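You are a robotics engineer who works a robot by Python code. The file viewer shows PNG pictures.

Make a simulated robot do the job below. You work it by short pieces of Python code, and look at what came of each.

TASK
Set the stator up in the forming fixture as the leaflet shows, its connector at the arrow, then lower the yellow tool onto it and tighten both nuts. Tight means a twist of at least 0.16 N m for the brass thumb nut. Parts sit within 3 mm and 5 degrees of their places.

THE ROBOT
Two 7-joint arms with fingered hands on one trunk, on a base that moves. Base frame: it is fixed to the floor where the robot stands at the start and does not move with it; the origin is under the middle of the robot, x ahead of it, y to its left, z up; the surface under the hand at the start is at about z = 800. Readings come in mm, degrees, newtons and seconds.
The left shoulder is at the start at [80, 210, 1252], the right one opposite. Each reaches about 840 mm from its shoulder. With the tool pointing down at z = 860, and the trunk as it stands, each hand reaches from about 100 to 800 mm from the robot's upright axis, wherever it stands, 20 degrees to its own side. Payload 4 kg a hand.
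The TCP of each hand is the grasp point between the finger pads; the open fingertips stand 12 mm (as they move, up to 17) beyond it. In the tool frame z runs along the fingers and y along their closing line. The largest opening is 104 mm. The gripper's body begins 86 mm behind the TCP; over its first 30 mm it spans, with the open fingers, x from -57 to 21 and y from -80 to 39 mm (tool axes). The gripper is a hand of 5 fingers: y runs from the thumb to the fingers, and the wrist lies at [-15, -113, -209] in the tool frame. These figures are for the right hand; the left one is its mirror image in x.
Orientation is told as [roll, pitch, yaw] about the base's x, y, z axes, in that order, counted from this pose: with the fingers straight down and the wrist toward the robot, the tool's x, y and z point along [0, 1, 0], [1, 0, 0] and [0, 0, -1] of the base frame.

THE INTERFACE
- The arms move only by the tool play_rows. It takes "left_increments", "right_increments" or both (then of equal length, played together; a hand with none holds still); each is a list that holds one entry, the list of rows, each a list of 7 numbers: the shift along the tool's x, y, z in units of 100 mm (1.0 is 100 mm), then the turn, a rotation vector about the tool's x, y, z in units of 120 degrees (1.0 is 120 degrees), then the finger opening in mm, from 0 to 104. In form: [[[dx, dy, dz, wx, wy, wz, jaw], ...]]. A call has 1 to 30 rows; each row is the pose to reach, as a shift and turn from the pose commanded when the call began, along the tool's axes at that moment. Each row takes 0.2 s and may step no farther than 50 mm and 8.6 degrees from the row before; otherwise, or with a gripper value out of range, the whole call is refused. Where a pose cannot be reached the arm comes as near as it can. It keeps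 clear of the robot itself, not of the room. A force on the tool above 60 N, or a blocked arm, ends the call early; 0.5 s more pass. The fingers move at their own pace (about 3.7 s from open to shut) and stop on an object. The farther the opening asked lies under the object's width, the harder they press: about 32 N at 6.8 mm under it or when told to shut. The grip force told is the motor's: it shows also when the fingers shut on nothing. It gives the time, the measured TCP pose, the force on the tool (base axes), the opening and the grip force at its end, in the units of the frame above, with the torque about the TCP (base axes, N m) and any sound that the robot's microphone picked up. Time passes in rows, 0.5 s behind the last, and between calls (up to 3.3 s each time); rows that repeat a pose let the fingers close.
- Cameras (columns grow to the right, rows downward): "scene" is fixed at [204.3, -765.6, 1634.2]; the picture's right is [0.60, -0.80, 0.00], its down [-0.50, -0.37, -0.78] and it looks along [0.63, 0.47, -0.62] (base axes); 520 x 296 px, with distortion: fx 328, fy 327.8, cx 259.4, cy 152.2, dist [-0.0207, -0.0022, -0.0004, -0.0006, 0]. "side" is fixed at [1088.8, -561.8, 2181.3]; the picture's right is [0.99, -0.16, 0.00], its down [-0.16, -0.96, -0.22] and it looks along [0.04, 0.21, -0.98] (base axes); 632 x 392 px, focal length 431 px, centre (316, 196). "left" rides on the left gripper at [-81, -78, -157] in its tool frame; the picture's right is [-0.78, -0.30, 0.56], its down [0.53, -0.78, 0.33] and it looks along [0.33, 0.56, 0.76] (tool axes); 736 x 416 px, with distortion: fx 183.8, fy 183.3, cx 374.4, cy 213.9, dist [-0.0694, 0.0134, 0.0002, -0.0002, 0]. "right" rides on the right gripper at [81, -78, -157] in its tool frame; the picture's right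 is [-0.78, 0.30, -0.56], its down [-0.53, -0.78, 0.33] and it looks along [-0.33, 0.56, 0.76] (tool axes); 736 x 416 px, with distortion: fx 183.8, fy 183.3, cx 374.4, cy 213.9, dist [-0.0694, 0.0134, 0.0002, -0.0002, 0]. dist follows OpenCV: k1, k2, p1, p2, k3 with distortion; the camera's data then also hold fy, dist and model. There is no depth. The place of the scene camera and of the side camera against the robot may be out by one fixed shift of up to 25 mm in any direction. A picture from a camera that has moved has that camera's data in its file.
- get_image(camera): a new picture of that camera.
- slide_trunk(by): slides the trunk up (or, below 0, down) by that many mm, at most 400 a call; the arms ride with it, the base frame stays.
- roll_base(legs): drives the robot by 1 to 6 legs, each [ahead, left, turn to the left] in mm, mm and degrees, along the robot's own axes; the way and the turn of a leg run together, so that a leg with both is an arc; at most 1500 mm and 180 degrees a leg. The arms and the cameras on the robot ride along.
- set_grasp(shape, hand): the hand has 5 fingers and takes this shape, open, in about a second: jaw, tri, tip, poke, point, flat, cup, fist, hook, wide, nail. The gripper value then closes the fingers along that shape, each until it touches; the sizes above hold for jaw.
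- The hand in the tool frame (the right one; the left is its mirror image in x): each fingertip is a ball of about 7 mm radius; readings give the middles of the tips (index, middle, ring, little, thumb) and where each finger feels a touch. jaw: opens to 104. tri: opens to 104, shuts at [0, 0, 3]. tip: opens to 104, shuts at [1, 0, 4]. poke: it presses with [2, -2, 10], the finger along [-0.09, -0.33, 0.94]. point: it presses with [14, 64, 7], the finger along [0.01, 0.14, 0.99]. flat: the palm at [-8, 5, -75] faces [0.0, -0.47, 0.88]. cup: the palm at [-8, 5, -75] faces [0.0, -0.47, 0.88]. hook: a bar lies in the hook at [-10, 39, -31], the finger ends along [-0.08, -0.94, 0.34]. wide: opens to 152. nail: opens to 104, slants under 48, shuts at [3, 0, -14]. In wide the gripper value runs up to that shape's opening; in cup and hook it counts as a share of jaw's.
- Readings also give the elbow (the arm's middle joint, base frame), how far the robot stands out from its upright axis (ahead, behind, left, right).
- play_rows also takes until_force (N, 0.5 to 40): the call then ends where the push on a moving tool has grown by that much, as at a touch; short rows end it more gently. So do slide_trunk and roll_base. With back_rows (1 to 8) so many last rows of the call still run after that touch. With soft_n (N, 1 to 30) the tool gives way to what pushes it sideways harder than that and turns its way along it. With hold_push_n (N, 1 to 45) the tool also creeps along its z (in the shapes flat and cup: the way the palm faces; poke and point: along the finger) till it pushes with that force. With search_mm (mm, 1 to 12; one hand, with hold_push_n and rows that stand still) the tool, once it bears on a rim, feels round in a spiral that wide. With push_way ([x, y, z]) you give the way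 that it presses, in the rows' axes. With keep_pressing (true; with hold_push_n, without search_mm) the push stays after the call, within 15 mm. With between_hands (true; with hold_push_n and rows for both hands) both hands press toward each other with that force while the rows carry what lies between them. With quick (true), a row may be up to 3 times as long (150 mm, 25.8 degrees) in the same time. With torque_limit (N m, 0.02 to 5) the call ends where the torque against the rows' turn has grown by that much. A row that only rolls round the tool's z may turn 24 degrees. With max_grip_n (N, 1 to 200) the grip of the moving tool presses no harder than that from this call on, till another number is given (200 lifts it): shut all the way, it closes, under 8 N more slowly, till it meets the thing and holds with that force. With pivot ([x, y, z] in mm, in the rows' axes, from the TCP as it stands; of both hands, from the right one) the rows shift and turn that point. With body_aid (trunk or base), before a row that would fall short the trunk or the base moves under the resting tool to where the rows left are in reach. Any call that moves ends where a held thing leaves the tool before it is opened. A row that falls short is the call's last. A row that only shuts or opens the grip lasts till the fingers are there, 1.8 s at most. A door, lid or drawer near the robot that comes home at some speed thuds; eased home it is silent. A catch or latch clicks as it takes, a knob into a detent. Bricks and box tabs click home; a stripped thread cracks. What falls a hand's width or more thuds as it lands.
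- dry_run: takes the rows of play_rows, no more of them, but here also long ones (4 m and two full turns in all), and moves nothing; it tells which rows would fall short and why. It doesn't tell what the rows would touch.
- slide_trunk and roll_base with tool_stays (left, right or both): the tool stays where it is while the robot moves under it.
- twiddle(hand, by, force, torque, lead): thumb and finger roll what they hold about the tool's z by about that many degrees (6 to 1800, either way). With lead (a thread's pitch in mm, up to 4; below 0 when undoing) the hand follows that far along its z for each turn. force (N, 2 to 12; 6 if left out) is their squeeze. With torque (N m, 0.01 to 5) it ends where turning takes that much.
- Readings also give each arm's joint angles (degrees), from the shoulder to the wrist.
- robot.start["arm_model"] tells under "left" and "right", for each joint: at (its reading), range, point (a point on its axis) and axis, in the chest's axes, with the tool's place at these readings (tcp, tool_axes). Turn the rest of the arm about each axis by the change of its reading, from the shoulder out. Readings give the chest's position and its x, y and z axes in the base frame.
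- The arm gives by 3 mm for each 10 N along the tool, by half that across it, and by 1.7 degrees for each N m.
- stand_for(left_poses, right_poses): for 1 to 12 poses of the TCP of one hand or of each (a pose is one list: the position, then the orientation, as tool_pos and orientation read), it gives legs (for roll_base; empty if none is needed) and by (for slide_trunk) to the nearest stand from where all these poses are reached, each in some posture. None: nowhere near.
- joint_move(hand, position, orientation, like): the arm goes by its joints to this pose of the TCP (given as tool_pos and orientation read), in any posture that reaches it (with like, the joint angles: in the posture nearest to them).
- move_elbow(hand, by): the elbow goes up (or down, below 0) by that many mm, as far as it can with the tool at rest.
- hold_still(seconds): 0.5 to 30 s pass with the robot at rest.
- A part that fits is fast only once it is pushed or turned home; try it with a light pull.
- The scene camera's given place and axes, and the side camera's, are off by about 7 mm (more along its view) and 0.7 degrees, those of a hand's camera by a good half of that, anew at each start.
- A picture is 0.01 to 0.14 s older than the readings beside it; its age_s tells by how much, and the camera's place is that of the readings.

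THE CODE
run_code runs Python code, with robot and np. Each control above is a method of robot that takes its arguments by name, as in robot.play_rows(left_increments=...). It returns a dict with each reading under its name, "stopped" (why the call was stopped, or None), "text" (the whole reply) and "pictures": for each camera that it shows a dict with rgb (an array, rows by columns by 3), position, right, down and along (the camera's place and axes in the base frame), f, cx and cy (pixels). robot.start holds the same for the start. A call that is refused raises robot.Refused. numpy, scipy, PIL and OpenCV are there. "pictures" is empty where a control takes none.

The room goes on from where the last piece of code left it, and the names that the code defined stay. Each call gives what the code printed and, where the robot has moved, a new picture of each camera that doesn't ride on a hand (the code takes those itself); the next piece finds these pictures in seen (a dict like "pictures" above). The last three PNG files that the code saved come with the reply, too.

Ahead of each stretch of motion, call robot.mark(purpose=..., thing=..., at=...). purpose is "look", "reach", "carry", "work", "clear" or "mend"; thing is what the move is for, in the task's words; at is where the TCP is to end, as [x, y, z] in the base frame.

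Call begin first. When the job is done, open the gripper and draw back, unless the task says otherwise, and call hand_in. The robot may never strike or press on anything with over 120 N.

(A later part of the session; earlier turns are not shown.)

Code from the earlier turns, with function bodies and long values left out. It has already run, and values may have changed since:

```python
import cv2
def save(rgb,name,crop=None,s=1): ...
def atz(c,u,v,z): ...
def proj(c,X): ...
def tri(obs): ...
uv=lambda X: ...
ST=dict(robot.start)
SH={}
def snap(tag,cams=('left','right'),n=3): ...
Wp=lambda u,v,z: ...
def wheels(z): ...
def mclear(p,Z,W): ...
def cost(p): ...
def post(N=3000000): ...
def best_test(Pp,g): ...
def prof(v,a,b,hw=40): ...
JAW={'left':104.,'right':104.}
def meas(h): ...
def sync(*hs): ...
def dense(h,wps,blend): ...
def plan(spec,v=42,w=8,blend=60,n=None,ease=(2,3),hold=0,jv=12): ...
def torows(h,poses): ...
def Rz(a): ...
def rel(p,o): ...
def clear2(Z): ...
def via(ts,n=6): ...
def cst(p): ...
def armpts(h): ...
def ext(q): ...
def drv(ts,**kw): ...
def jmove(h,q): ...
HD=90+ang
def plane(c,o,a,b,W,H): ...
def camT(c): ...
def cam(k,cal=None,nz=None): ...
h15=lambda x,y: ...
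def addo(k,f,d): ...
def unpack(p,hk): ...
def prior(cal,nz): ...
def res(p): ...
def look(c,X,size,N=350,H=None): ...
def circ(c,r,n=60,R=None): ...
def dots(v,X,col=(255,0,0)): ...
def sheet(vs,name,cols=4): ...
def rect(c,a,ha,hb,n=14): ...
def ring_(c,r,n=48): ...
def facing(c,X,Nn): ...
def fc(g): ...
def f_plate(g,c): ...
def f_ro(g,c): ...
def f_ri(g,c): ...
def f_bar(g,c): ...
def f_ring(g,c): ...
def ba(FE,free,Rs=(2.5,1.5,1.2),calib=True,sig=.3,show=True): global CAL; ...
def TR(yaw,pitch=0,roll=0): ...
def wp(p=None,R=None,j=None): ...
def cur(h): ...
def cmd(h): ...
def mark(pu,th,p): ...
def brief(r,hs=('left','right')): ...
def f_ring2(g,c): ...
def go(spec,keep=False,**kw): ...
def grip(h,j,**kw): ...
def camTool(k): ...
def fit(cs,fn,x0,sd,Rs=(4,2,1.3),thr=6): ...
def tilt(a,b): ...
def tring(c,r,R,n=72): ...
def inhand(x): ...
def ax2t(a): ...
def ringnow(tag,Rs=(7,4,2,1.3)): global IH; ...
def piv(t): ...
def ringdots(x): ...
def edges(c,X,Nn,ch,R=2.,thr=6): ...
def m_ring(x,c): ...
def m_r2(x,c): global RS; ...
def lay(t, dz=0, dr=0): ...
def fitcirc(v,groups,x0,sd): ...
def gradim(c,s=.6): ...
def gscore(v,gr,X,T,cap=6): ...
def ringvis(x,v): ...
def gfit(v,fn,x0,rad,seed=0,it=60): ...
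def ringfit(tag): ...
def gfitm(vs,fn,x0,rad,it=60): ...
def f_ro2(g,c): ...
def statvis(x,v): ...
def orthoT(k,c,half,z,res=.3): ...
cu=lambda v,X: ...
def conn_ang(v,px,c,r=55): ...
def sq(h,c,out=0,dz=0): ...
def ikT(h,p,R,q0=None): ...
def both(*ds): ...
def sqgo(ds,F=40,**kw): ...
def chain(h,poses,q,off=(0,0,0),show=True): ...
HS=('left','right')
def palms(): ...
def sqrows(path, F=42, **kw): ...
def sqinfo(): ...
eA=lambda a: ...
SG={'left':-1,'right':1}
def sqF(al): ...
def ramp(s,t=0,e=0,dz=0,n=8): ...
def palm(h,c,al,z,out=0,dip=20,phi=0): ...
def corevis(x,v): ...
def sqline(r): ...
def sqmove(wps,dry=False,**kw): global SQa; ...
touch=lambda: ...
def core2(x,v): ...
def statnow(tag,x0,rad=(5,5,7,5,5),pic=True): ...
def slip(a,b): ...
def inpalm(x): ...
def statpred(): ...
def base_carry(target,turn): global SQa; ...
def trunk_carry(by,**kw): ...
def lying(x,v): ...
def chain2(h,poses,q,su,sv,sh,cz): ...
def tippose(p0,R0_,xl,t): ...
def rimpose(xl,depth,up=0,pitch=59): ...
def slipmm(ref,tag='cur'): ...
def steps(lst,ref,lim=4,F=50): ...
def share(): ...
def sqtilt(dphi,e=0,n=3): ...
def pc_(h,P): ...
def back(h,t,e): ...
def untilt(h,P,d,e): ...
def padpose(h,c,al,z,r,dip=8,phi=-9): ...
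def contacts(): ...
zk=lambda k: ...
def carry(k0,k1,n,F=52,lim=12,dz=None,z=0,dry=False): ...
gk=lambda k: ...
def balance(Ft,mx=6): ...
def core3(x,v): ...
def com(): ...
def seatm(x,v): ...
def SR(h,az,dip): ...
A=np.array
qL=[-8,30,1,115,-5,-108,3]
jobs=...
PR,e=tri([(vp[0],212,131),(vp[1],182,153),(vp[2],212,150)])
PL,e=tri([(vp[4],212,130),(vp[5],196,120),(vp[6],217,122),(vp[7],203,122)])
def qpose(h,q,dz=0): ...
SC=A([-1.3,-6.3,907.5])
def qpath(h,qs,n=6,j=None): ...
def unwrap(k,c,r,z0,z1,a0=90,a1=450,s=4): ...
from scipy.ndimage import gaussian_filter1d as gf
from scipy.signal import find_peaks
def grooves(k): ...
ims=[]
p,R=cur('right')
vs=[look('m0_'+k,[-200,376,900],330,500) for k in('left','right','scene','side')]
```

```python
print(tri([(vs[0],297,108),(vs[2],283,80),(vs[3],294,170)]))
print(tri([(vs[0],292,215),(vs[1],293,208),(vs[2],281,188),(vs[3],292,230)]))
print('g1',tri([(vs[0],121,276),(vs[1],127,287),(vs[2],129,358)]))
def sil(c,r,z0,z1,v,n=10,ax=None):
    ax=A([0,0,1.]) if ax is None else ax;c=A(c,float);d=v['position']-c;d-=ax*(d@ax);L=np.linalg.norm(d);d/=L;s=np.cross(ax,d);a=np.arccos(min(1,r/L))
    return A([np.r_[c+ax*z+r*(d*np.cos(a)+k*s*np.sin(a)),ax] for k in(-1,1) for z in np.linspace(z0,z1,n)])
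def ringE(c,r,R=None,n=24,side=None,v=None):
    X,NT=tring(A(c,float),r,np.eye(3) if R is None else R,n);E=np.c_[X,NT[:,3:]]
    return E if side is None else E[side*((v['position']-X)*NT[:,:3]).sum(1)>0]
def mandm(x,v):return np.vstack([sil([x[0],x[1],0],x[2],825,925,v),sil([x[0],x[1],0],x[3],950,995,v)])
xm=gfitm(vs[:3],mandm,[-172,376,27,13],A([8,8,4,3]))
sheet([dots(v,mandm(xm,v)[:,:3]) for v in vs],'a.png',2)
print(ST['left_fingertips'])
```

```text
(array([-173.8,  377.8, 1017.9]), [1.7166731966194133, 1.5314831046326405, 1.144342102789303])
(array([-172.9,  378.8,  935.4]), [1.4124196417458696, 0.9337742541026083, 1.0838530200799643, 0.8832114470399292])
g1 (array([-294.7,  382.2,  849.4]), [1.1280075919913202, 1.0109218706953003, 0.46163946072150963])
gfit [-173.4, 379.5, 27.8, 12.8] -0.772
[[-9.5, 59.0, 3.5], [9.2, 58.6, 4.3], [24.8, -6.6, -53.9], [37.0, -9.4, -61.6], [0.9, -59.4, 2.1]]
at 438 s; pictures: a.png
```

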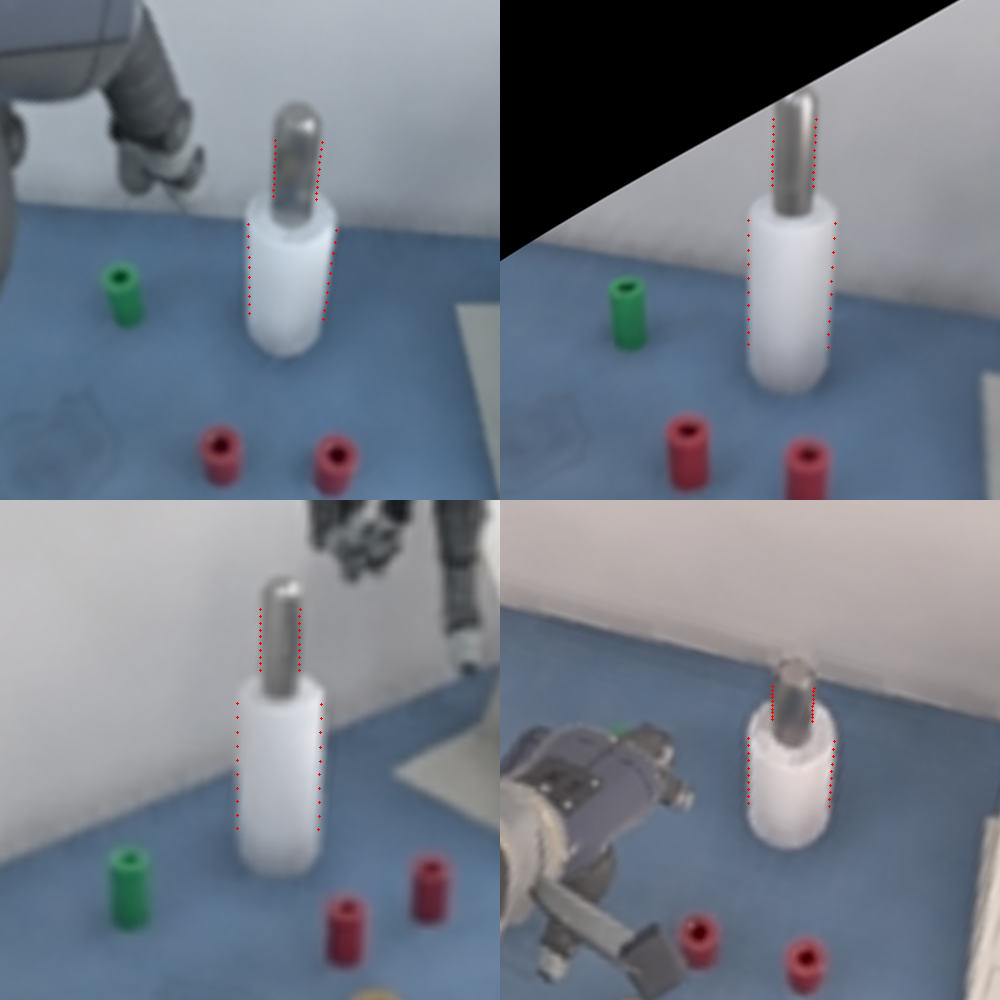

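```python
MD=A([-173.5,379,990.]);G1=A([-294.7,382,849.])
spec={'left':[wp(MD+[0,-30,75],TR(-10),70.),wp(MD+[0,0,50],TR(-10),60.)],'right':[wp([150,-10,1050],TR(0),70.),wp([280,40,1010],TR(20),60.)]}
if go(spec,dry=True)['text'].startswith('every'):
    r=go(spec,blend=30)
snap('m1',('left','scene','side'),3)
vs=[look('m1_'+k,MD+[0,0,-40],240,500) for k in('left','scene')]+[look('m0_'+k,MD+[0,0,-40],240,500) for k in('left','right')]
xm=gfitm(vs,mandm,[-173,379,27.5,12.7],A([6,6,2,2]))
sheet([dots(v,mandm(xm,v)[:,:3]) for v in vs],'a.png',4);print(ST['left_fingertips'])
```

```text
dry 9 every row is in reach
left fingertips at the last pose, as now bent (base frame): [[1060.0, 106.0, 1037.0], [1043.0, 111.0, 1036.0], [1008.0, 53.0, 1095.0], [996.0, 54.0, 1102.0], [1017.0, -4.0, 1038.0]]
right fingertips at the last pose, as now bent (base frame): [[1425.0, -295.0, 1006.0], [1442.0, -291.0, 1006.0], [1457.0, -286.0, 1010.0], [1473.0, -283.0, 1025.0], [1452.0, -386.0, 1007.0]]
t 440.5 left [-172.5  379.2 1040.5] [ -0.1   0.1 -10.2] F [-0.2  0.8 -0.2] T [0.0, -0.01, 0.01] open 60.7 grip 0.2
t 440.5 right [ 281.1   40.1 1011.4] [ 0.2  0.2 20.1] F [-0.1 -0.6 -0.1] T [0.01, 0.02, 0.02] open 60.1 grip 0.2
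gfit [-173.9, 378.0, 27.7, 12.3] -0.717
[[-8.1, 37.0, 3.5], [8.8, 37.4, 5.0], [24.8, -6.6, -53.9], [36.5, -9.2, -61.7], [-0.3, -38.0, 3.4]]
at 440 s; pictures: scene, side, a.png
```

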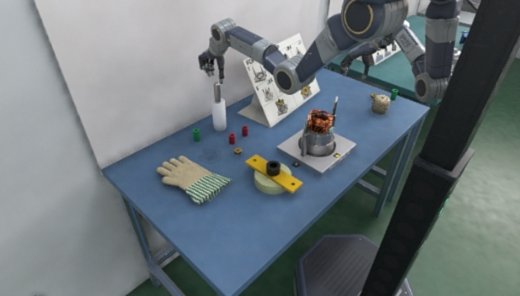

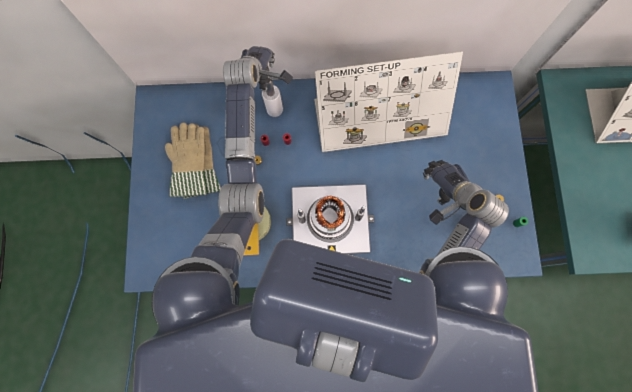

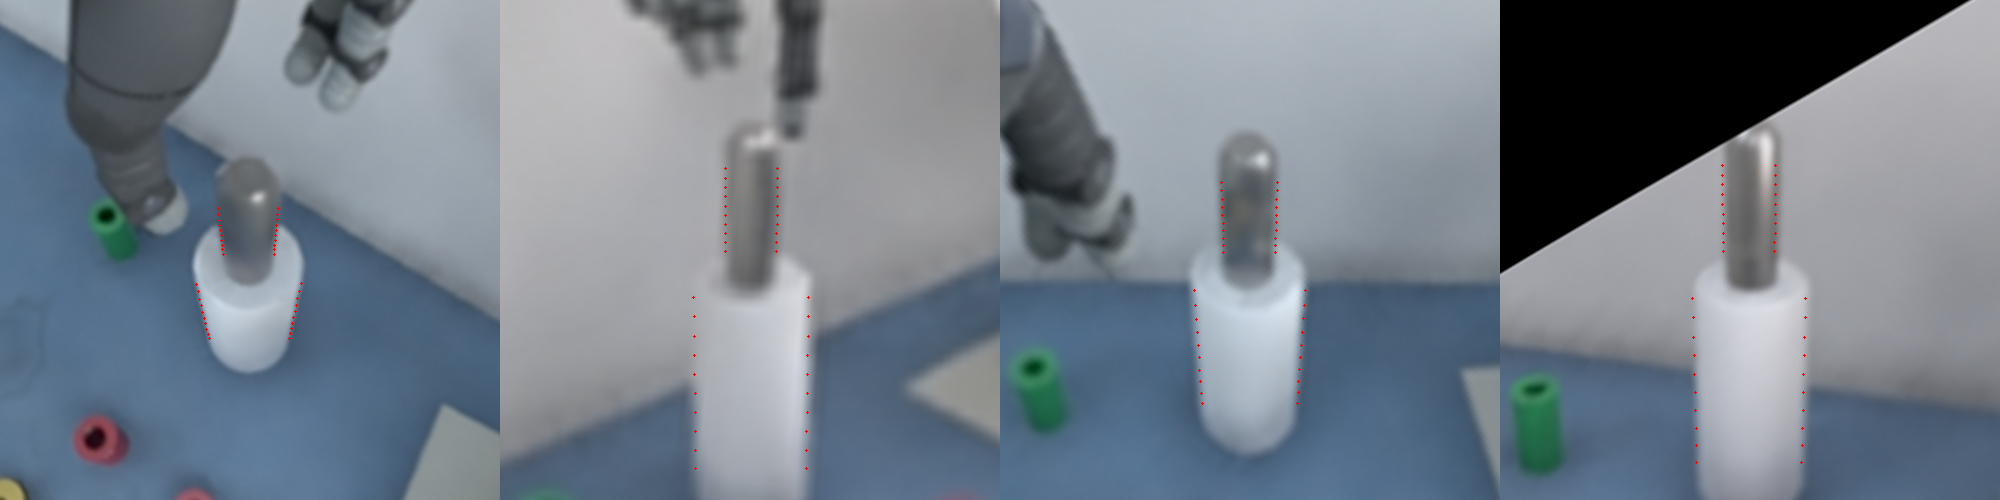

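```python
MD=A([-173.7,378.3,990.])
r=go({'left':[wp(MD,TR(-10),38.)]},v=16,ease=(1,2))
r=grip('left',12.,keep=True)
snap('m2',('left',),2)
if 18<ST['left_opening']<30:
    mark('carry','white mandrel',[SC[0],SC[1],1013])
    r=go({'left':[wp(MD+[0,0,25],TR(-10),12.)]},v=10,keep=True,ease=(1,1));print(ST['left_fingertips'])
snap('m3',('left','scene'),2)
sheet([look(k,MD+[0,0,-40],280,500) for k in('m2_left','m3_left','m3_scene')],'a.png',3)
```

```text
t 441.9 left [-173.2  378.2  989.7] [ 0.4  0.  -9.7] F [-0.7  0.4 -0.4] T [0.02, -0.01, 0.0] open 37.4 grip 0.0
t 443.0 left [-173.1  378.   989.5] [ 0.3  0.  -9.9] F [-0.5 -1.3  0.5] T [0.02, -0.03, 0.06] open 20.8 grip 22.6
  > left_mean force: [0.04, -0.03, -0.01]
  > left_touch: [[-6.8, 13.6, 3.9], [5.4, 13.0, 3.8], -, -, [-1.2, -10.8, 2.2]]
  > right_mean force: [-0.02, 0.09, 0.21]
[[-8.8, 18.0, 4.1], [9.5, 17.1, 1.0], [24.9, -6.6, -60.6], [36.0, -7.1, -65.9], [-0.5, -15.2, 2.1]]
t 444.9 left [-172.6  375.6 1014.6] [ 0.4  0.  -9.8] F [ 0.  -0.3 -7.4] T [-0.0, 0.02, -0.03] open 18.1 grip 28.3
  > left_touch: [[-7.1, 13.6, 4.6], [5.8, 12.1, 5.1], -, -, [-0.9, -9.5, 1.5]]
[[-9.9, 18.3, 4.6], [9.1, 16.0, 3.2], [24.6, -4.0, -66.5], [36.5, -6.9, -70.8], [0.3, -14.6, 2.6]]
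at 445 s; pictures: scene, side, a.png
```

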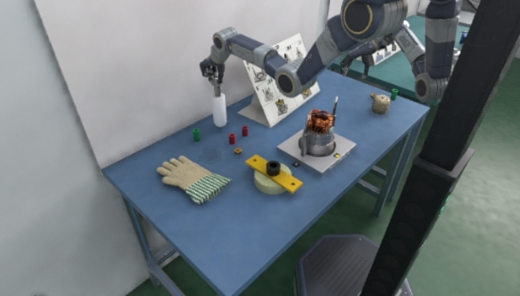

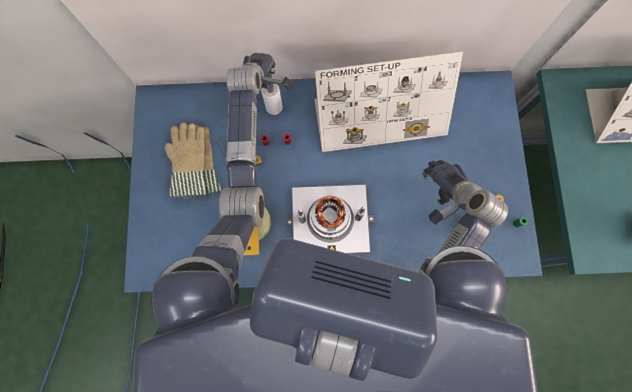

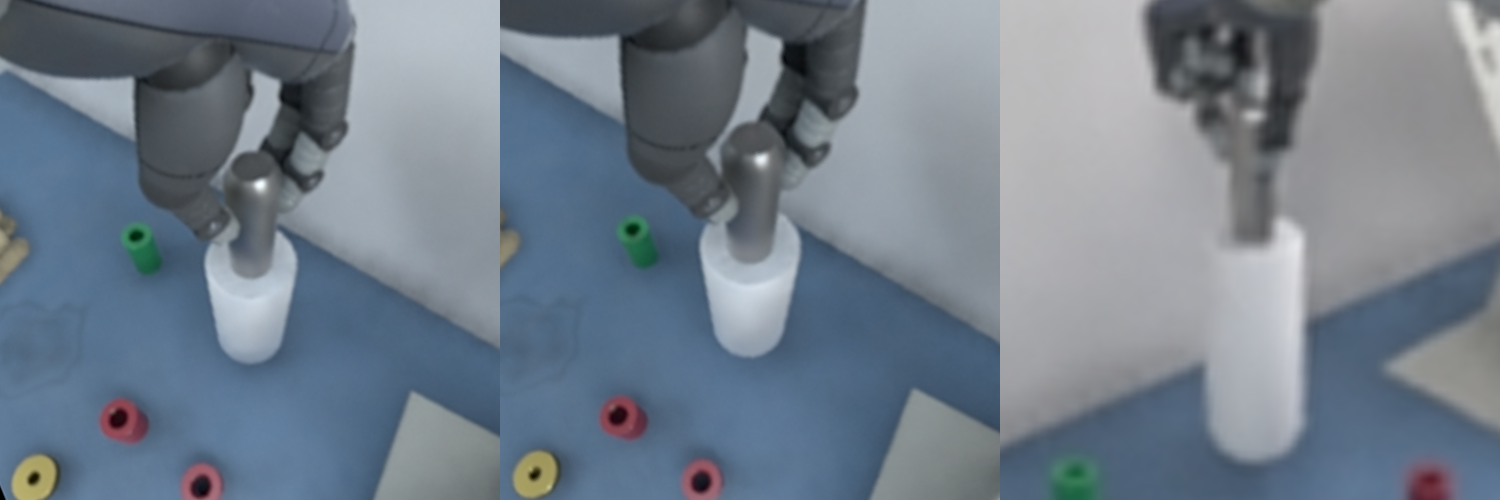

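```python
a,b=[cv2.cvtColor(SH[k]['rgb'].astype(np.uint8),cv2.COLOR_RGB2GRAY) for k in('m2_left','m3_left')]
p0=proj(cam('m2_left'),A([[MD[0],MD[1],1017],[MD[0]+8,MD[1]-10,937]])).astype(np.float32)[:,None];q,st,_=cv2.calcOpticalFlowPyrLK(a,b,p0,None,winSize=(15,15),maxLevel=1);print((q-p0)[:,0])
spec={'left':[wp([-168,365,1075],TR(-10),10.),wp([-55,140,1165],TR(-25),10.),wp([SC[0],SC[1],1163],TR(-40),10.)]}
chain('left',[(A([-55,140,1165]),TR(-25)),(A([0,-6,1163]),TR(-40)),(A([0,-6,1013]),TR(-40))],ST['left_joint angles'])
if np.abs(q-p0)[0].max()<3 and go(spec,dry=True)['text'].startswith('every'):
    r=go(spec,v=32,ease=(3,4));print(ST['left_fingertips'])
    snap('m4',('left','right','scene','side'),3)
    vs=[look('m4_'+k,[SC[0],SC[1],1000],300,500) for k in('left','right','scene','side')]
    for v in vs:dots(dots(v,circ(SC,56.3,72)),A([PL,PR]),(0,255,0))
    sheet(vs,'a.png',2)
```

```text
[[ 0.9 -0.1]
 [ 1.2  0.8]]
left [ -22.   26.   -3.  111.    1. -100.    0.] err 0.0 elbow [-198. -129. 1142.] wrist [-117.   44. 1374.]
left [ -34.   13.  -13.  129.   -2. -105.    7.] err 0.0 elbow [-216. -190. 1124.] wrist [ -84.  -83. 1372.]
left [-33. -10. -11. 114.  -4. -68.   4.] err 0.0 elbow [-281. -290. 1128.] wrist [ -84.  -83. 1222.]
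dry 14 every row is in reach
left fingertips at the last pose, as now bent (base frame): [[1175.0, -344.0, 1160.0], [1161.0, -331.0, 1161.0], [1135.0, -333.0, 1229.0], [1125.0, -326.0, 1234.0], [1145.0, -358.0, 1161.0]]
t 449.8 left [  -1.8   -6.4 1164.4] [ -0.1  -0.2 -40.1] F [-0.4  0.1 -7.8] T [-0.01, -0.0, 0.02] open 17.3 grip 32.3
  > left_touch: [[-7.3, 14.6, 4.2], [6.4, 13.1, 4.8], -, -, [-1.8, -10.5, 2.1]]
[[-8.8, 18.0, 3.6], [9.1, 16.0, 3.2], [24.6, -4.0, -66.5], [36.5, -6.9, -70.8], [-0.6, -14.5, 2.4]]
at 450 s; pictures: scene, side, a.png
```

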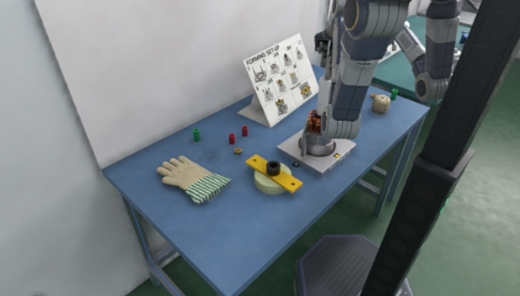

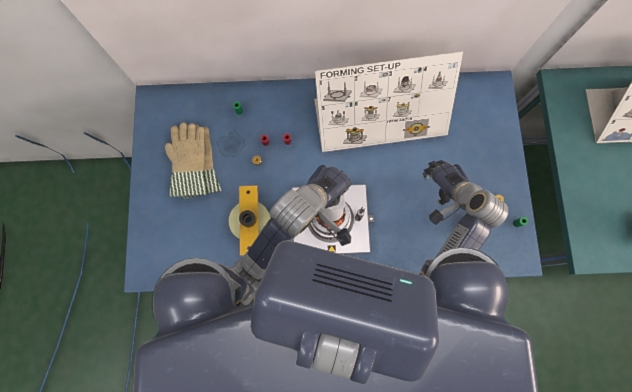

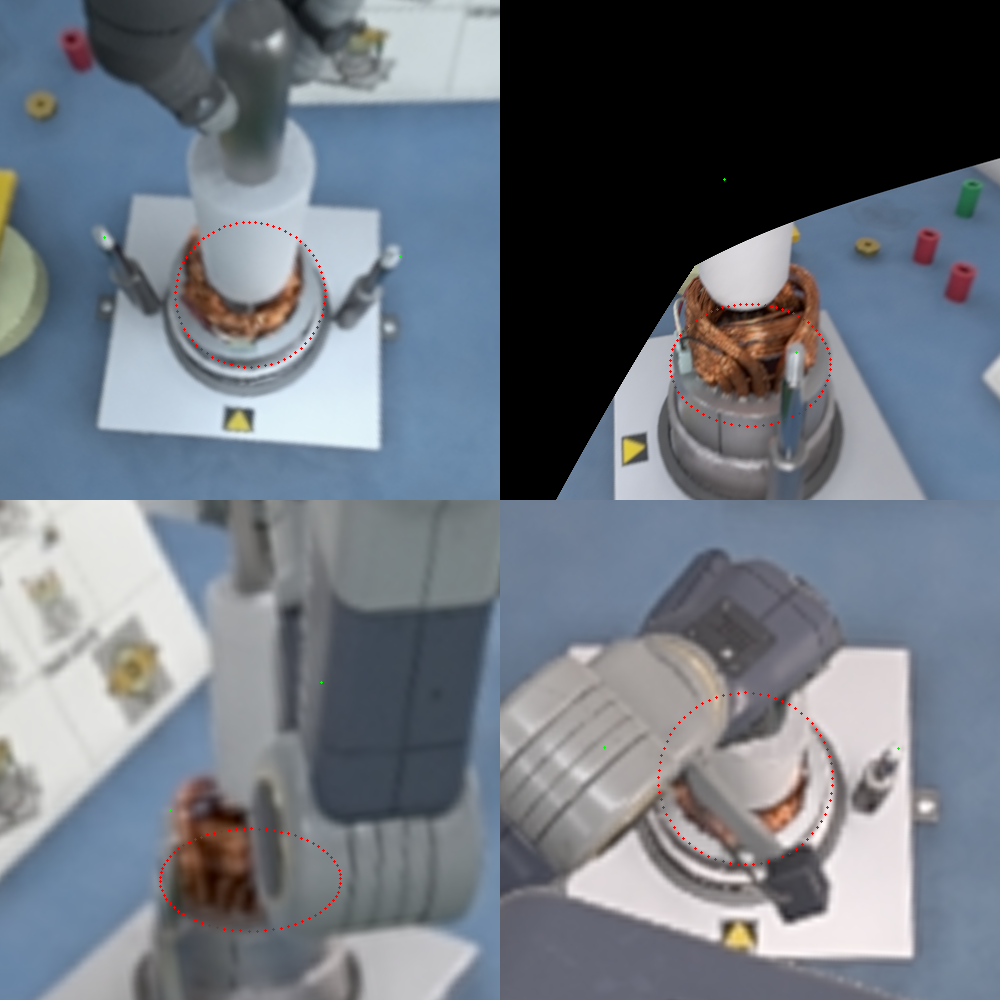

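```python
def lat(v,c):
    d=A(c,float)-v['position'];d[2]=0;d/=np.linalg.norm(d);return A([d[1],-d[0],0])
def latfit(v,c,r,z0,z1,rad=6,dr=1.5,n=10):
    s=lat(v,c);gr=gradim(v,1.5);best=[]
    for o in np.arange(-rad,rad+.01,.1):
        for rr in np.arange(r-dr,r+dr+.01,.25):
            E=sil(np.r_[c[:2],0]+s*o,rr,z0,z1,v,n);best.append((gscore(v,gr,E[:,:3],E[:,3:]).mean(),o,rr))
    sc,o,rr=max(best);dots(v,sil(np.r_[c[:2],0]+s*o,rr,z0,z1,v,n)[:,:3]);return s,round(o,2),round(rr,2),round(sc,2)
vs=[look('m4_'+k,[SC[0],SC[1],930],220,600) for k in('left','right')];Aq=[];bq=[]
for v in vs:
    m=latfit(v,SC,27.7,997,1015);s=latfit(v,SC,62.5,842,864);print(m,s);Aq.append(m[0][:2]);bq.append(m[1]-s[1])
print(np.linalg.solve(Aq,bq));sheet(vs,'a.png',2)
```

```text
(array([1. , 0.1, 0. ]), np.float64(-0.8), np.float64(27.95), np.float64(0.92)) (array([1. , 0.1, 0. ]), np.float64(-3.7), np.float64(61.0), np.float64(0.95))
(array([0.2, 1. , 0. ]), np.float64(-4.7), np.float64(28.95), np.float64(0.48)) (array([0.2, 1. , 0. ]), np.float64(0.1), np.float64(62.0), np.float64(0.86))
[ 3.3 -5.7]
at 450 s; pictures: a.png
```

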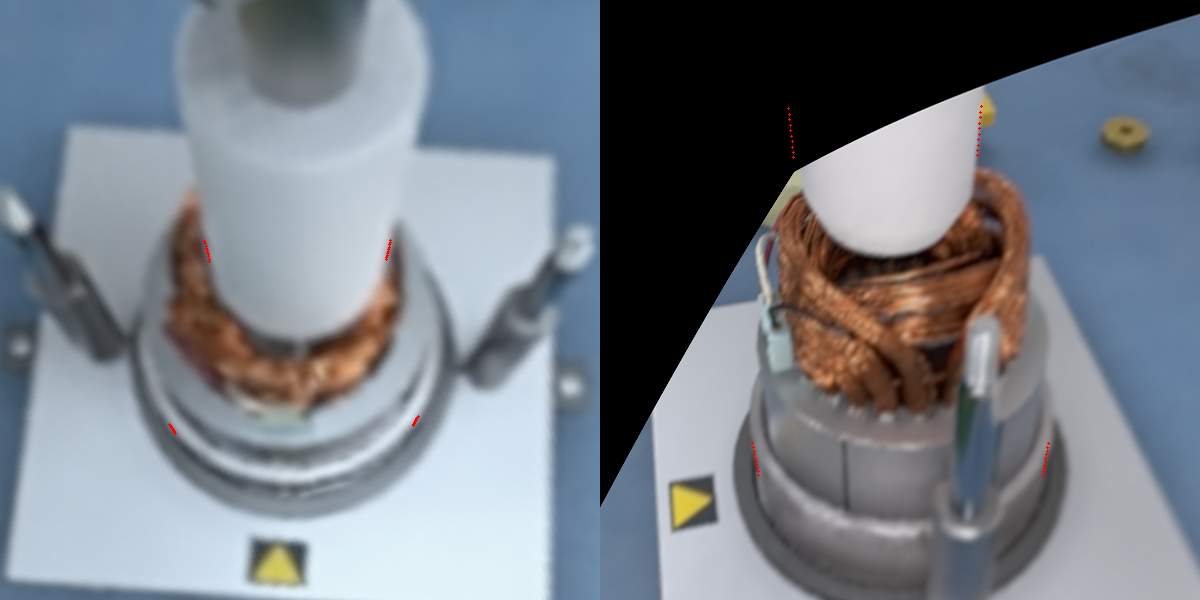

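```python
MP=A([-3.2,-4.5,0])
r=go({'left':[wp(MP+[0,0,1150],TR(-40),10.),wp(MP+[0,0,1090],TR(-40),10.)]},v=12,blend=5,until_force=5,ease=(0,0))
if not r['stopped']:
    r=go({'left':[wp([-2.8,-5.8,1000],TR(-40),10.)]},v=12,until_force=5,ease=(0,0),keep=True)
print(ST['left_fingertips'])
snap('m5',('left','right','scene','side'),3)
vs=[look('m5_'+k,[SC[0],SC[1],950],260,600) for k in('left','right')]
sheet(vs,'a.png',2)
```

```text
t 453.4 left [  -4.5   -1.5 1088.7] [  0.    0.  -39.8] F [ 0.8  0.6 -7.1] T [0.03, 0.0, 0.02] open 17.2 grip 32.2
  > left_touch: [[-7.6, 13.2, 3.4], [5.1, 13.0, 4.4], -, -, [0.5, -11.2, 2.7]]
ENDED EARLY/OFF ['left']
t 457.3 left [  -2.6   -3.6 1014.7] [  0.    0.1 -39.8] F [-1.1 -0.3 -4.6] T [-0.02, 0.06, 0.02] open 17.8 grip 32.5
  > left_touch: [[-5.8, 14.0, 2.6], [5.8, 12.1, 6.8], -, -, [-1.3, -11.3, 3.6]]
  > stopped in row 8 (left hand): the force on the tool changed by as much as was asked; the commanded pose now lies on the row's line, as far along as the tool got
[[-6.5, 18.9, 4.1], [10.1, 16.0, 1.9], [24.6, -4.0, -66.5], [36.5, -6.9, -70.8], [0.6, -16.2, 2.9]]
at 457 s; pictures: scene, side, a.png
```

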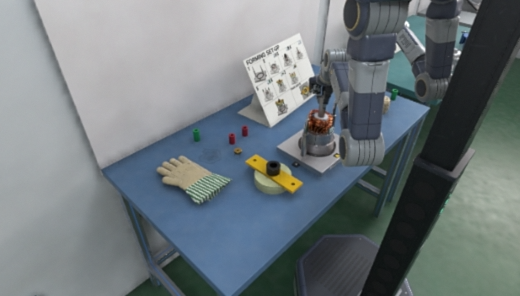

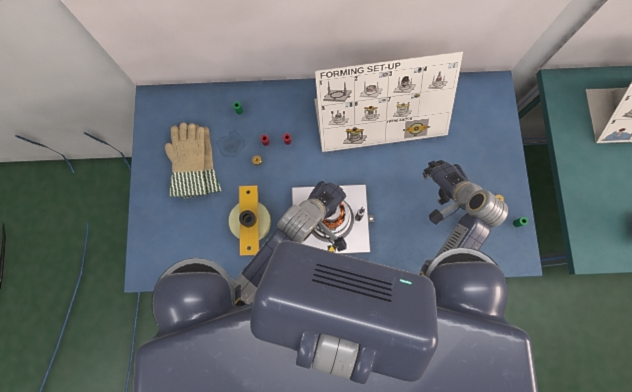

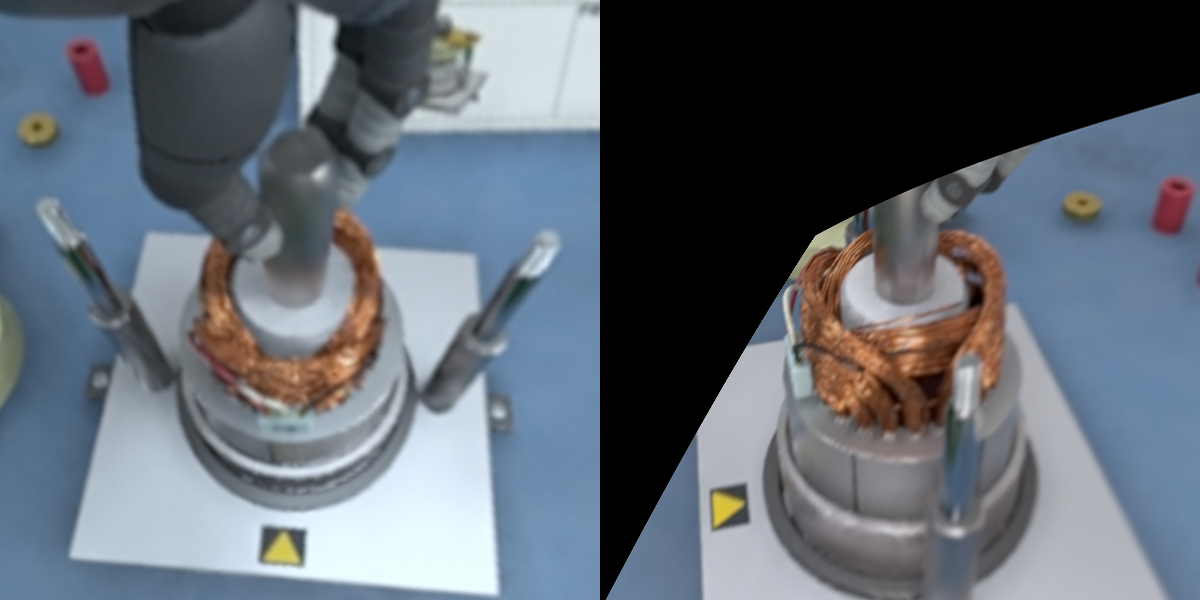

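```python
p,R=cur('left');mark('clear','white mandrel',p+[0,0,60])
r=go({'left':[wp(p+[0,-.5,-1.5],R,20.),wp(p+[0,-.5,-1.5],R,46.)]},ease=(0,0),blend=0,jv=9)
r=brief(robot.set_grasp(shape='tri',hand='right'),('right',));JAW['right']=104.
G2=A([593,-42,849.])
spec={'left':[wp(p+[0,0,62],R,50.),wp([-150,190,1060],TR(-20),50.),wp(G1+[0,0,115],TR(0),50.)],'right':[wp(G2+[0,0,115],TR(-45),50.)]}
print(chain2('left',[(G1+[0,0,-11],TR(0)),(PL+[0,0,50],TR(-25)),(PL+[0,0,-45],TR(-25))],qL,-30,-311,0,1340),chain2('right',[(G2+[0,0,-11],TR(-45)),(PR+[0,0,50],TR(25)),(PR+[0,0,-45],TR(25))],ST['right_joint angles'],-30,-311,0,1340))
if ST['left_opening']>38 and go(spec,dry=True,blend=20)['text'].startswith('every'):
    mark('reach','green sleeves',G1+[0,0,-10])
    r=go(spec,blend=20);snap('g0',('left','right','side','scene'),3)
    if not r['stopped']:
        r=brief(robot.slide_trunk(by=-80.));sync()
    snap('g1',('left','right','side','scene'),3)
    vs=[look(k,G1+[0,0,-15],110,350) for k in('g1_left','g0_left','m1_left','m5_right')]+[look(k,G2+[0,0,-15],110,350) for k in('g1_right','g0_right','m5_right','m5_side')]
    for v in vs[:4]:dots(v,circ(G1,11,24))
    for v in vs[4:]:dots(v,circ(G2,11,24))
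    sheet(vs,'a.png',4)
```

```text
t 459.2 left [  -3.1   -3.9 1012.8] [ -0.1  -0.1 -39.8] F [ 0.4 -0.3  0.1] T [0.01, -0.05, -0.01] open 45.7 grip 0.1
  > left_mean force: [0.1, -0.09, 0.18]
  > right_mean force: [0.21, -0.06, -0.29]
t 460.1 right [ 280.7   39.5 1011.3] [ 0.1  0.3 20. ] F [ 0.6 -0.9 -0.1] T [-0.02, -0.0, 0.0] open 98.4 grip 0.1
4:16 4:9 4:20 6:56 4:4 4:17
dry 16 every row is in reach
left fingertips at the last pose, as now bent (base frame): [[924.0, 100.0, 960.0], [907.0, 102.0, 960.0], [887.0, 67.0, 1019.0], [875.0, 67.0, 1025.0], [909.0, 40.0, 961.0]]
right fingertips at the last pose, as now bent (base frame): [[1782.0, -415.0, 961.0], [1793.0, -429.0, 960.0], [1750.0, -483.0, 1017.0], [1757.0, -493.0, 1020.0], [1695.0, -495.0, 962.0]]
t 464.0 left [-293.7  380.7  965.9] [0.2 0.1 0.2] F [-0.3  0.4 -0.2] T [0.01, -0.01, 0.04] open 50.1 grip 0.1
t 464.0 right [593.6 -41.8 963.7] [  0.3   0.  -44.8] F [0.2 0.6 0.3] T [-0.02, -0.0, -0.03] open 50.2 grip 0.1
t 465.5 left [-294.   380.4  885. ] [0.2 0.  0.1] F [-0.2  0.3  0.2] T [-0.0, 0.01, 0.02] open 50.1 grip 0.0
t 465.5 right [592.  -41.9 884.6] [  0.3  -0.1 -44.8] F [-0.5  0.9  0.1] T [0.02, -0.05, 0.03] open 50.2 grip 0.0
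at 465 s; pictures: scene, side, a.png
```

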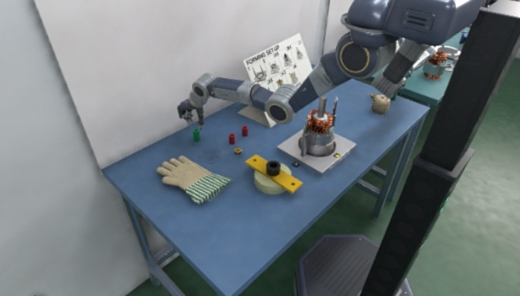

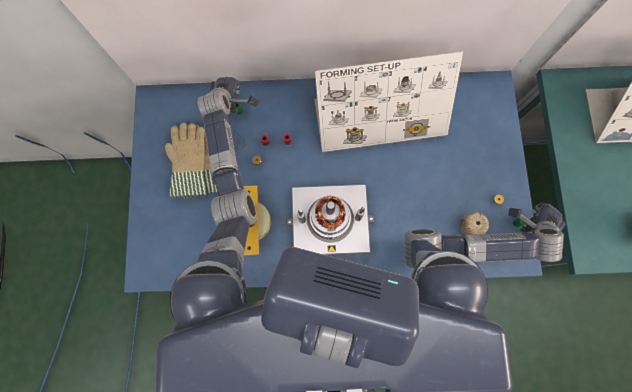

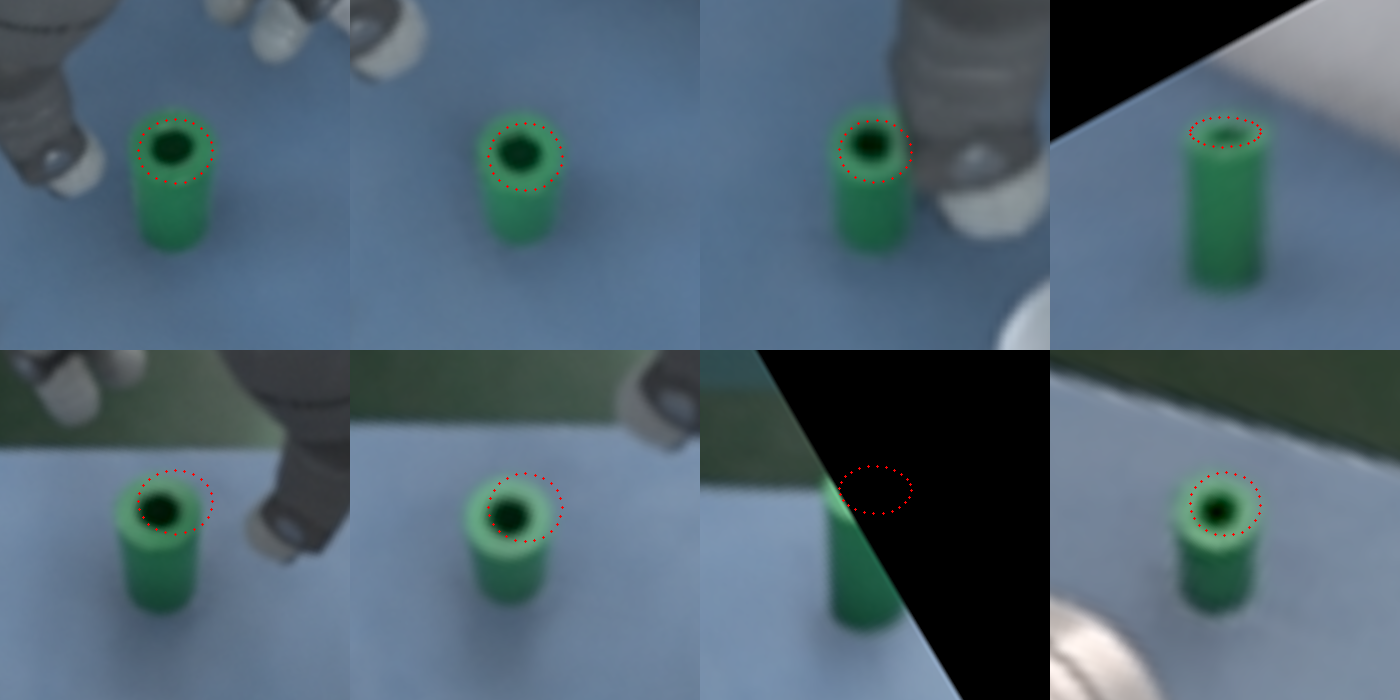

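```python
def slm(x,v):return np.vstack([sil([x[0],x[1],0],x[3],806,x[2]-5,v,6),ringE([x[0],x[1],x[2]],x[4],n=16),ringE([x[0],x[1],800.5],x[3],side=1,v=v),ringE(x[:3],x[3],side=-1,v=v)])
x1=gfitm(vs[:2],slm,list(G1)+[12.5,6.5],A([6,6,4,2,1]));x2=gfitm(vs[4:6],slm,[590,-37,849,12.5,6.5],A([6,6,4,2,1]))
for k,x in(('g1_left',x1),('g1_right',x2)):
    v=vs[0] if k=='g1_left' else vs[4];print(atz(v,*((172,147) if k=='g1_left' else (159,161)),850.))
vv=[dots(look(k,x[:3]-[0,0,15],90,400),slm(x,cam(k))[:,:3]) for k,x in(('g1_left',x1),('g1_right',x2))];sheet(vv,'a.png',2)
```

```text
gfit [-294.5, 381.7, 850.4, 11.4, 5.9] -0.609
gfit [589.2, -37.0, 849.3, 12.5, 5.5] -0.59
[-295.7  381.7  850. ]
[588.9 -37.3 850. ]
at 465 s; pictures: a.png
```

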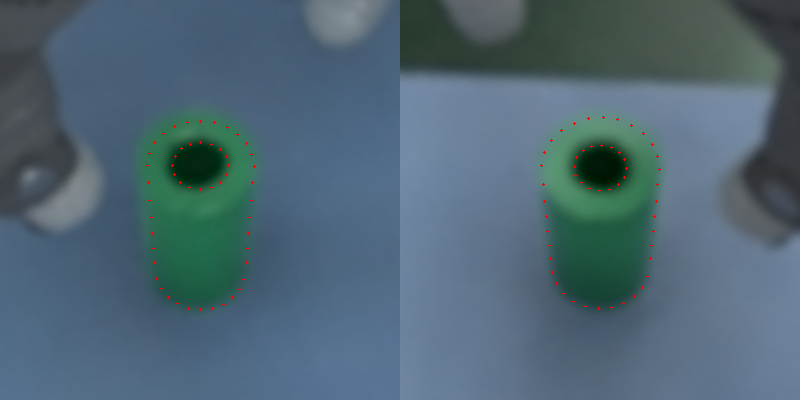

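```python
G1=A([-295.5,381.7,850]);G2=A([589,-37.2,850])
spec={'left':[wp(G1+[0,0,15],TR(0),44.),wp(G1+[0,0,-13],TR(0),37.)],'right':[wp(G2+[0,0,15],TR(-45),44.),wp(G2+[0,0,-13],TR(-45),37.)]}
if go(spec,dry=True)['text'].startswith('every'):
    r=go(spec,v=16,ease=(1,2),blend=10)
    r=go({h:[wp(None,None,10.)] for h in HS},jv=1000,ease=(0,0),keep=True,hold=2,max_grip_n=16);print(ST['left_fingertips'],ST['right_fingertips'])
    if all(15<ST[h+'_opening']<28 for h in HS):
        mark('carry','green sleeves',PL+[0,0,-42])
        r=brief(robot.slide_trunk(by=100.));sync()
    snap('g2',HS,3)
    sheet([look('g2_'+h,cur(h)[0]-[0,0,10],110,450) for h in HS],'a.png',2)
```

```text
dry 4 every row is in reach
left fingertips at the last pose, as now bent (base frame): [[925.0, 101.0, 833.0], [907.0, 104.0, 833.0], [886.0, 67.0, 892.0], [874.0, 67.0, 898.0], [908.0, 38.0, 834.0]]
right fingertips at the last pose, as now bent (base frame): [[1758.0, -427.0, 832.0], [1768.0, -441.0, 833.0], [1747.0, -477.0, 891.0], [1753.0, -487.0, 898.0], [1711.0, -474.0, 833.0]]
t 467.4 left [-294.2  379.8  835.3] [-0.1  0.1 -0.1] F [-0.4  0.  -0.2] T [0.03, -0.01, 0.0] open 36.7 grip 0.0
t 467.4 right [590.1 -37.9 836.4] [ -0.3  -0.1 -45.3] F [-0.2 -0.   0.5] T [-0.03, -0.0, 0.03] open 36.9 grip 0.0
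t 469.1 left [-293.3  379.5  835.2] [-0.1  0.1 -0.1] F [-0.1 -0.1 -0.8] T [0.02, 0.02, 0.01] open 18.3 grip 11.5
t 469.1 right [590.1 -38.  836.3] [ -0.3  -0.1 -45.3] F [ 0.3 -0.6  0.5] T [-0.01, -0.0, -0.02] open 18.9 grip 16.5
  > left_mean force: [-0.11, 0.06, 0.05]
  > left_touch: [[-6.6, 11.2, 3.9], [6.8, 10.5, 3.6], -, -, [-1.1, -11.7, 3.4]]
  > right_mean force: [0.23, 0.02, 0.05]
  > right_touch: [[6.0, 13.3, 3.9], [-5.5, 13.1, 4.6], -, -, [-0.9, -9.3, 3.2]]
[[-9.7, 15.6, 4.5], [9.7, 14.3, 4.0], [24.7, -6.2, -64.4], [36.8, -7.0, -68.5], [-1.1, -17.9, 2.4]] [[8.8, 17.4, 3.8], [-8.5, 15.8, 3.5], [-23.5, -7.3, -62.7], [-36.4, -7.8, -69.4], [-0.2, -15.5, 1.5]]
t 470.9 left [-294.6  379.9  935.7] [-0.1  0.1 -0.1] F [-0.2  0.1 -0.6] T [-0.04, -0.0, -0.03] open 16.8 grip 11.1
t 470.9 right [590.3 -37.7 935. ] [ -0.3  -0.1 -45.3] F [ 0.2 -0.5  0. ] T [-0.01, 0.03, -0.02] open 18.9 grip 15.6
  > left_touch: [[-6.4, 12.6, 4.3], [7.0, 10.5, 4.4], -, -, [-1.2, -11.7, 3.5]]
  > right_touch: [[5.8, 13.5, 4.1], [-5.6, 12.7, 2.9], -, -, [0.1, -9.6, 2.7]]
at 471 s; pictures: scene, side, a.png
```

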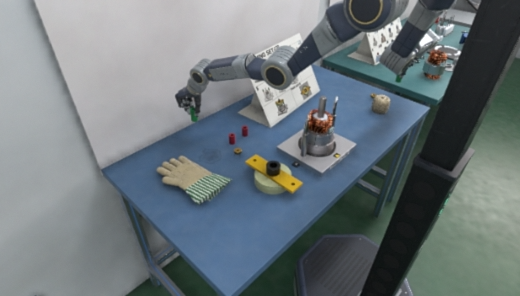

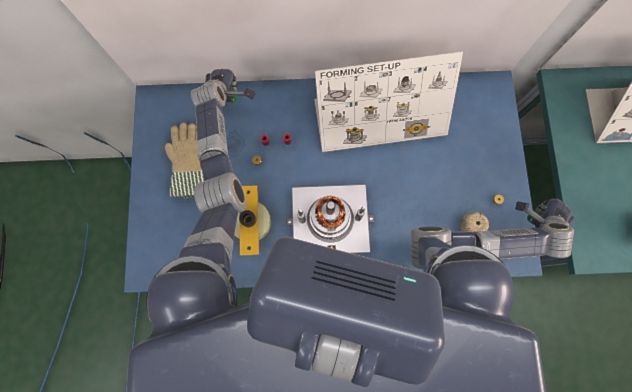

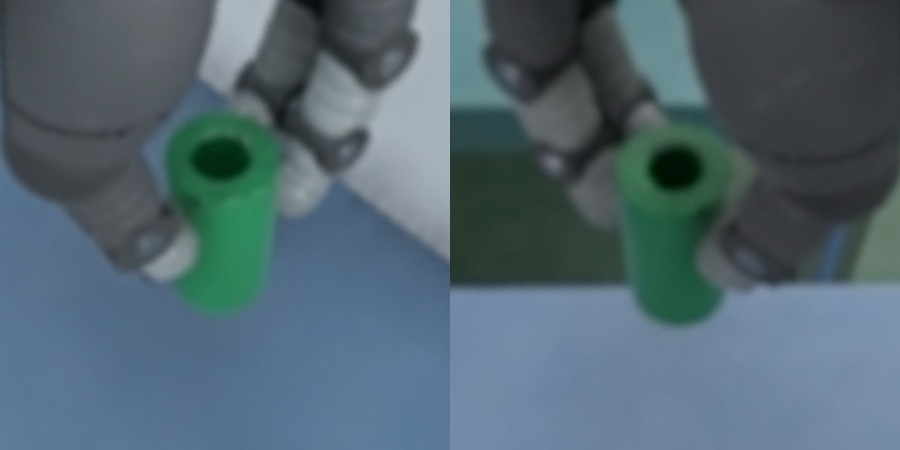

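```python
PL=A([-89.5,-6,1004.4]);PR=A([86,-5.7,1004.4])
spec={'left':[wp([-200,190,1030],TR(-20),10.),wp(PL+[-15,25,62],TR(-40),10.),wp(PL+[0,0,47],TR(-45),10.)],'right':[wp([380,10,1020],TR(-5),10.),wp(PR+[30,3,62],TR(40),10.),wp(PR+[0,0,47],TR(45),10.)]}
if go(spec,dry=True,blend=20)['text'].startswith('every'):
    r=go(spec,blend=20,v=36,ease=(2,4))
    snap('g3',HS,4)
    vs=[look('g3_'+k,P+[0,0,5],110,450) for P in(PL,PR) for k in HS]
    sheet(vs,'a.png',2);print(ST['left_joint angles'],ST['right_joint angles'])
```

```text
dry 16 every row is in reach
left fingertips at the last pose, as now bent (base frame): [[1086.0, -337.0, 1047.0], [1073.0, -322.0, 1047.0], [1049.0, -322.0, 1117.0], [1040.0, -313.0, 1122.0], [1054.0, -349.0, 1048.0]]
right fingertips at the last pose, as now bent (base frame): [[1224.0, -354.0, 1049.0], [1238.0, -344.0, 1049.0], [1263.0, -350.0, 1118.0], [1273.0, -343.0, 1124.0], [1250.0, -374.0, 1051.0]]
t 475.6 left [ -90.2   -4.3 1049.7] [ -0.2  -0.1 -44.8] F [ 0.4 -0.6 -0.4] T [-0.01, 0.02, 0.01] open 16.9 grip 11.3
t 475.6 right [  83.4   -8.  1052.6] [ 0.1 -0.1 45.2] F [ 0.1  0.5 -0.2] T [0.01, -0.01, -0.01] open 19.2 grip 16.1
  > left_touch: [[-7.6, 12.1, 3.8], [7.3, 10.1, 4.0], -, -, [-0.8, -12.9, 3.3]]
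  > right_touch: [[7.2, 11.7, 3.3], [-6.3, 12.4, 4.1], -, -, [-0.7, -11.1, 3.0]]
[-16.9, -18.5, -2.3, 123.5, 15.5, -71.5, -26.6] [-13.9, -21.8, 8.5, 125.6, 26.1, -74.5, -38.5]
at 476 s; pictures: scene, side, a.png
```

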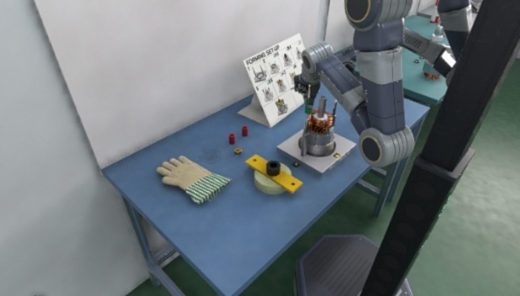

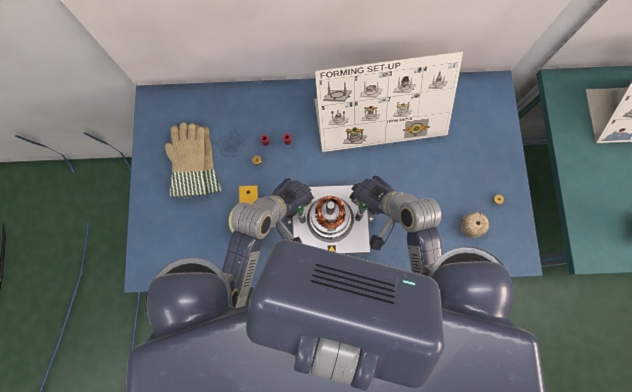

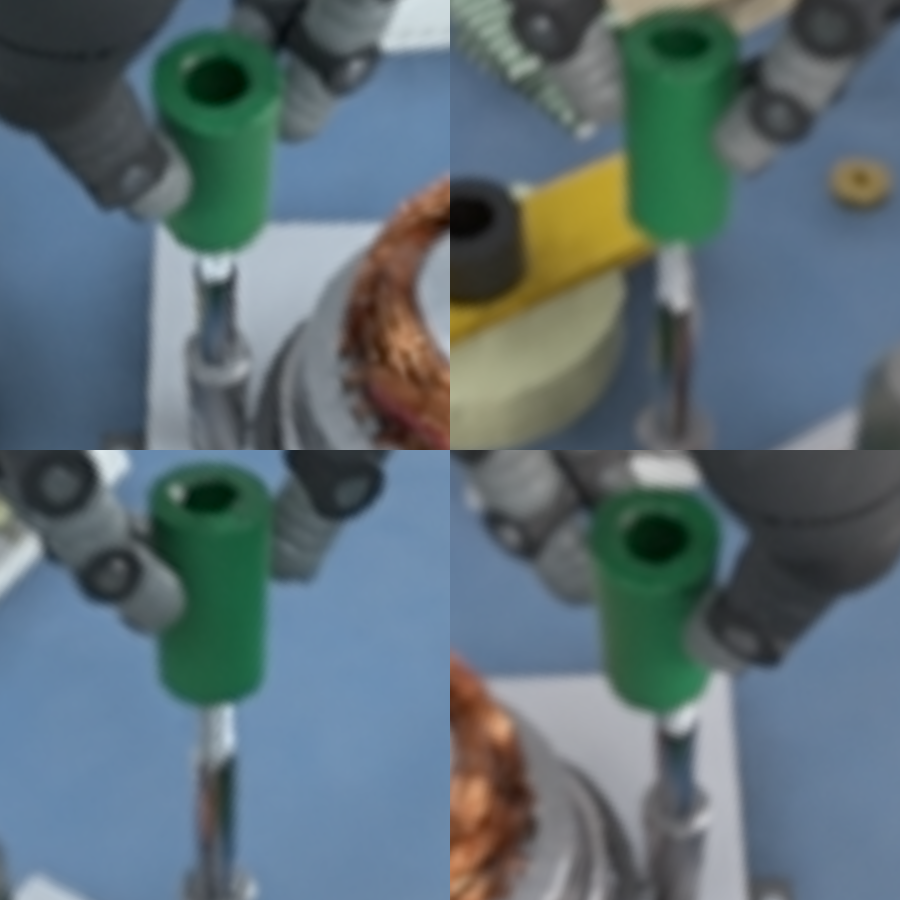

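```python
def sleeveoff(tag,pic=True):
    out={};V=[]
    for h,P in(('left',PL),('right',PR)):
        zb=cur(h)[0][2]-35.5;Aq=[];bq=[];pq=[]
        for k in HS:
            v=look(tag+'_'+k,P+[0,0,-5],110,450);im=v['rgb'].astype(float);g=dict(v);g['rgb']=np.ascontiguousarray(np.dstack([np.clip((im[...,1]-np.maximum(im[...,0],im[...,2])+20)*4,0,255)]*3).astype(np.uint8))
            m=latfit(g,P,12.5,zb+2,zb+16,8,1);s=latfit(v,P,5.5,940,980,5,.75);dots(v,sil(np.r_[P[:2],0]+m[0]*m[1],m[2],zb+2,zb+16,v)[:,:3]);print(h,k,A(m[1:]),A(s[1:]));Aq.append(m[0][:2]);bq.append(m[1]-s[1]);V.append(v)
        out[h]=np.linalg.solve(Aq,bq)
    if pic:sheet(V,'a.png',2)
    print(out);return out
o=sleeveoff('g3')
tgt={'left':cur('left')[0][:2]-[.2,1.0],'right':cur('right')[0][:2]+[4.9,1.4]}
r=go({h:[wp(np.r_[tgt[h],1043],TR(45*SG[h]),10.)] for h in HS},n=3,ease=(0,1))
snap('g4',HS,4);o=sleeveoff('g4')
```

```text
left left [-2.  12.5  0.6] [-2.6  5.8  0.9]
left right [ 0.8 11.5  1. ] [-0.   4.8  0.4]
right left [-2.4 11.8  0.8] [-2.4  5.   0.7]
right right [-6.7 11.5  0.6] [0.1 5.8 0.8]
{'left': array([0.6, 0.6]), 'right': array([-7. , -4.5])}
t 476.7 left [ -90.2   -6.2 1044.6] [  0.2   0.  -45.1] F [ 0.   0.  -0.1] T [0.0, -0.02, 0.03] open 17.0 grip 11.2
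t 476.7 right [  89.6   -6.9 1043.6] [ 0.1 -0.1 45.1] F [-0.2 -0.  -0.4] T [-0.02, -0.01, 0.01] open 19.2 grip 15.9
  > left_touch: [[-7.6, 11.7, 3.6], [7.7, 10.0, 4.0], -, -, [-0.3, -13.1, 3.4]]
  > right_touch: [[7.1, 12.0, 3.4], [-5.5, 11.5, 3.3], -, -, [-0.6, -11.2, 2.6]]
left left [-1.2 11.5  0.6] [-3.7  5.8  0.9]
left right [-0.6 11.5  0.9] [1.3 4.8 0.4]
right left [-0.  12.2  0.9] [-3.3  5.   0.7]
right right [ 1.9 11.5  0.6] [2.8 5.8 0.8]
{'left': array([ 2.4, -3.8]), 'right': array([-0.7, -4.4])}
at 477 s; pictures: scene, side, a.png
```

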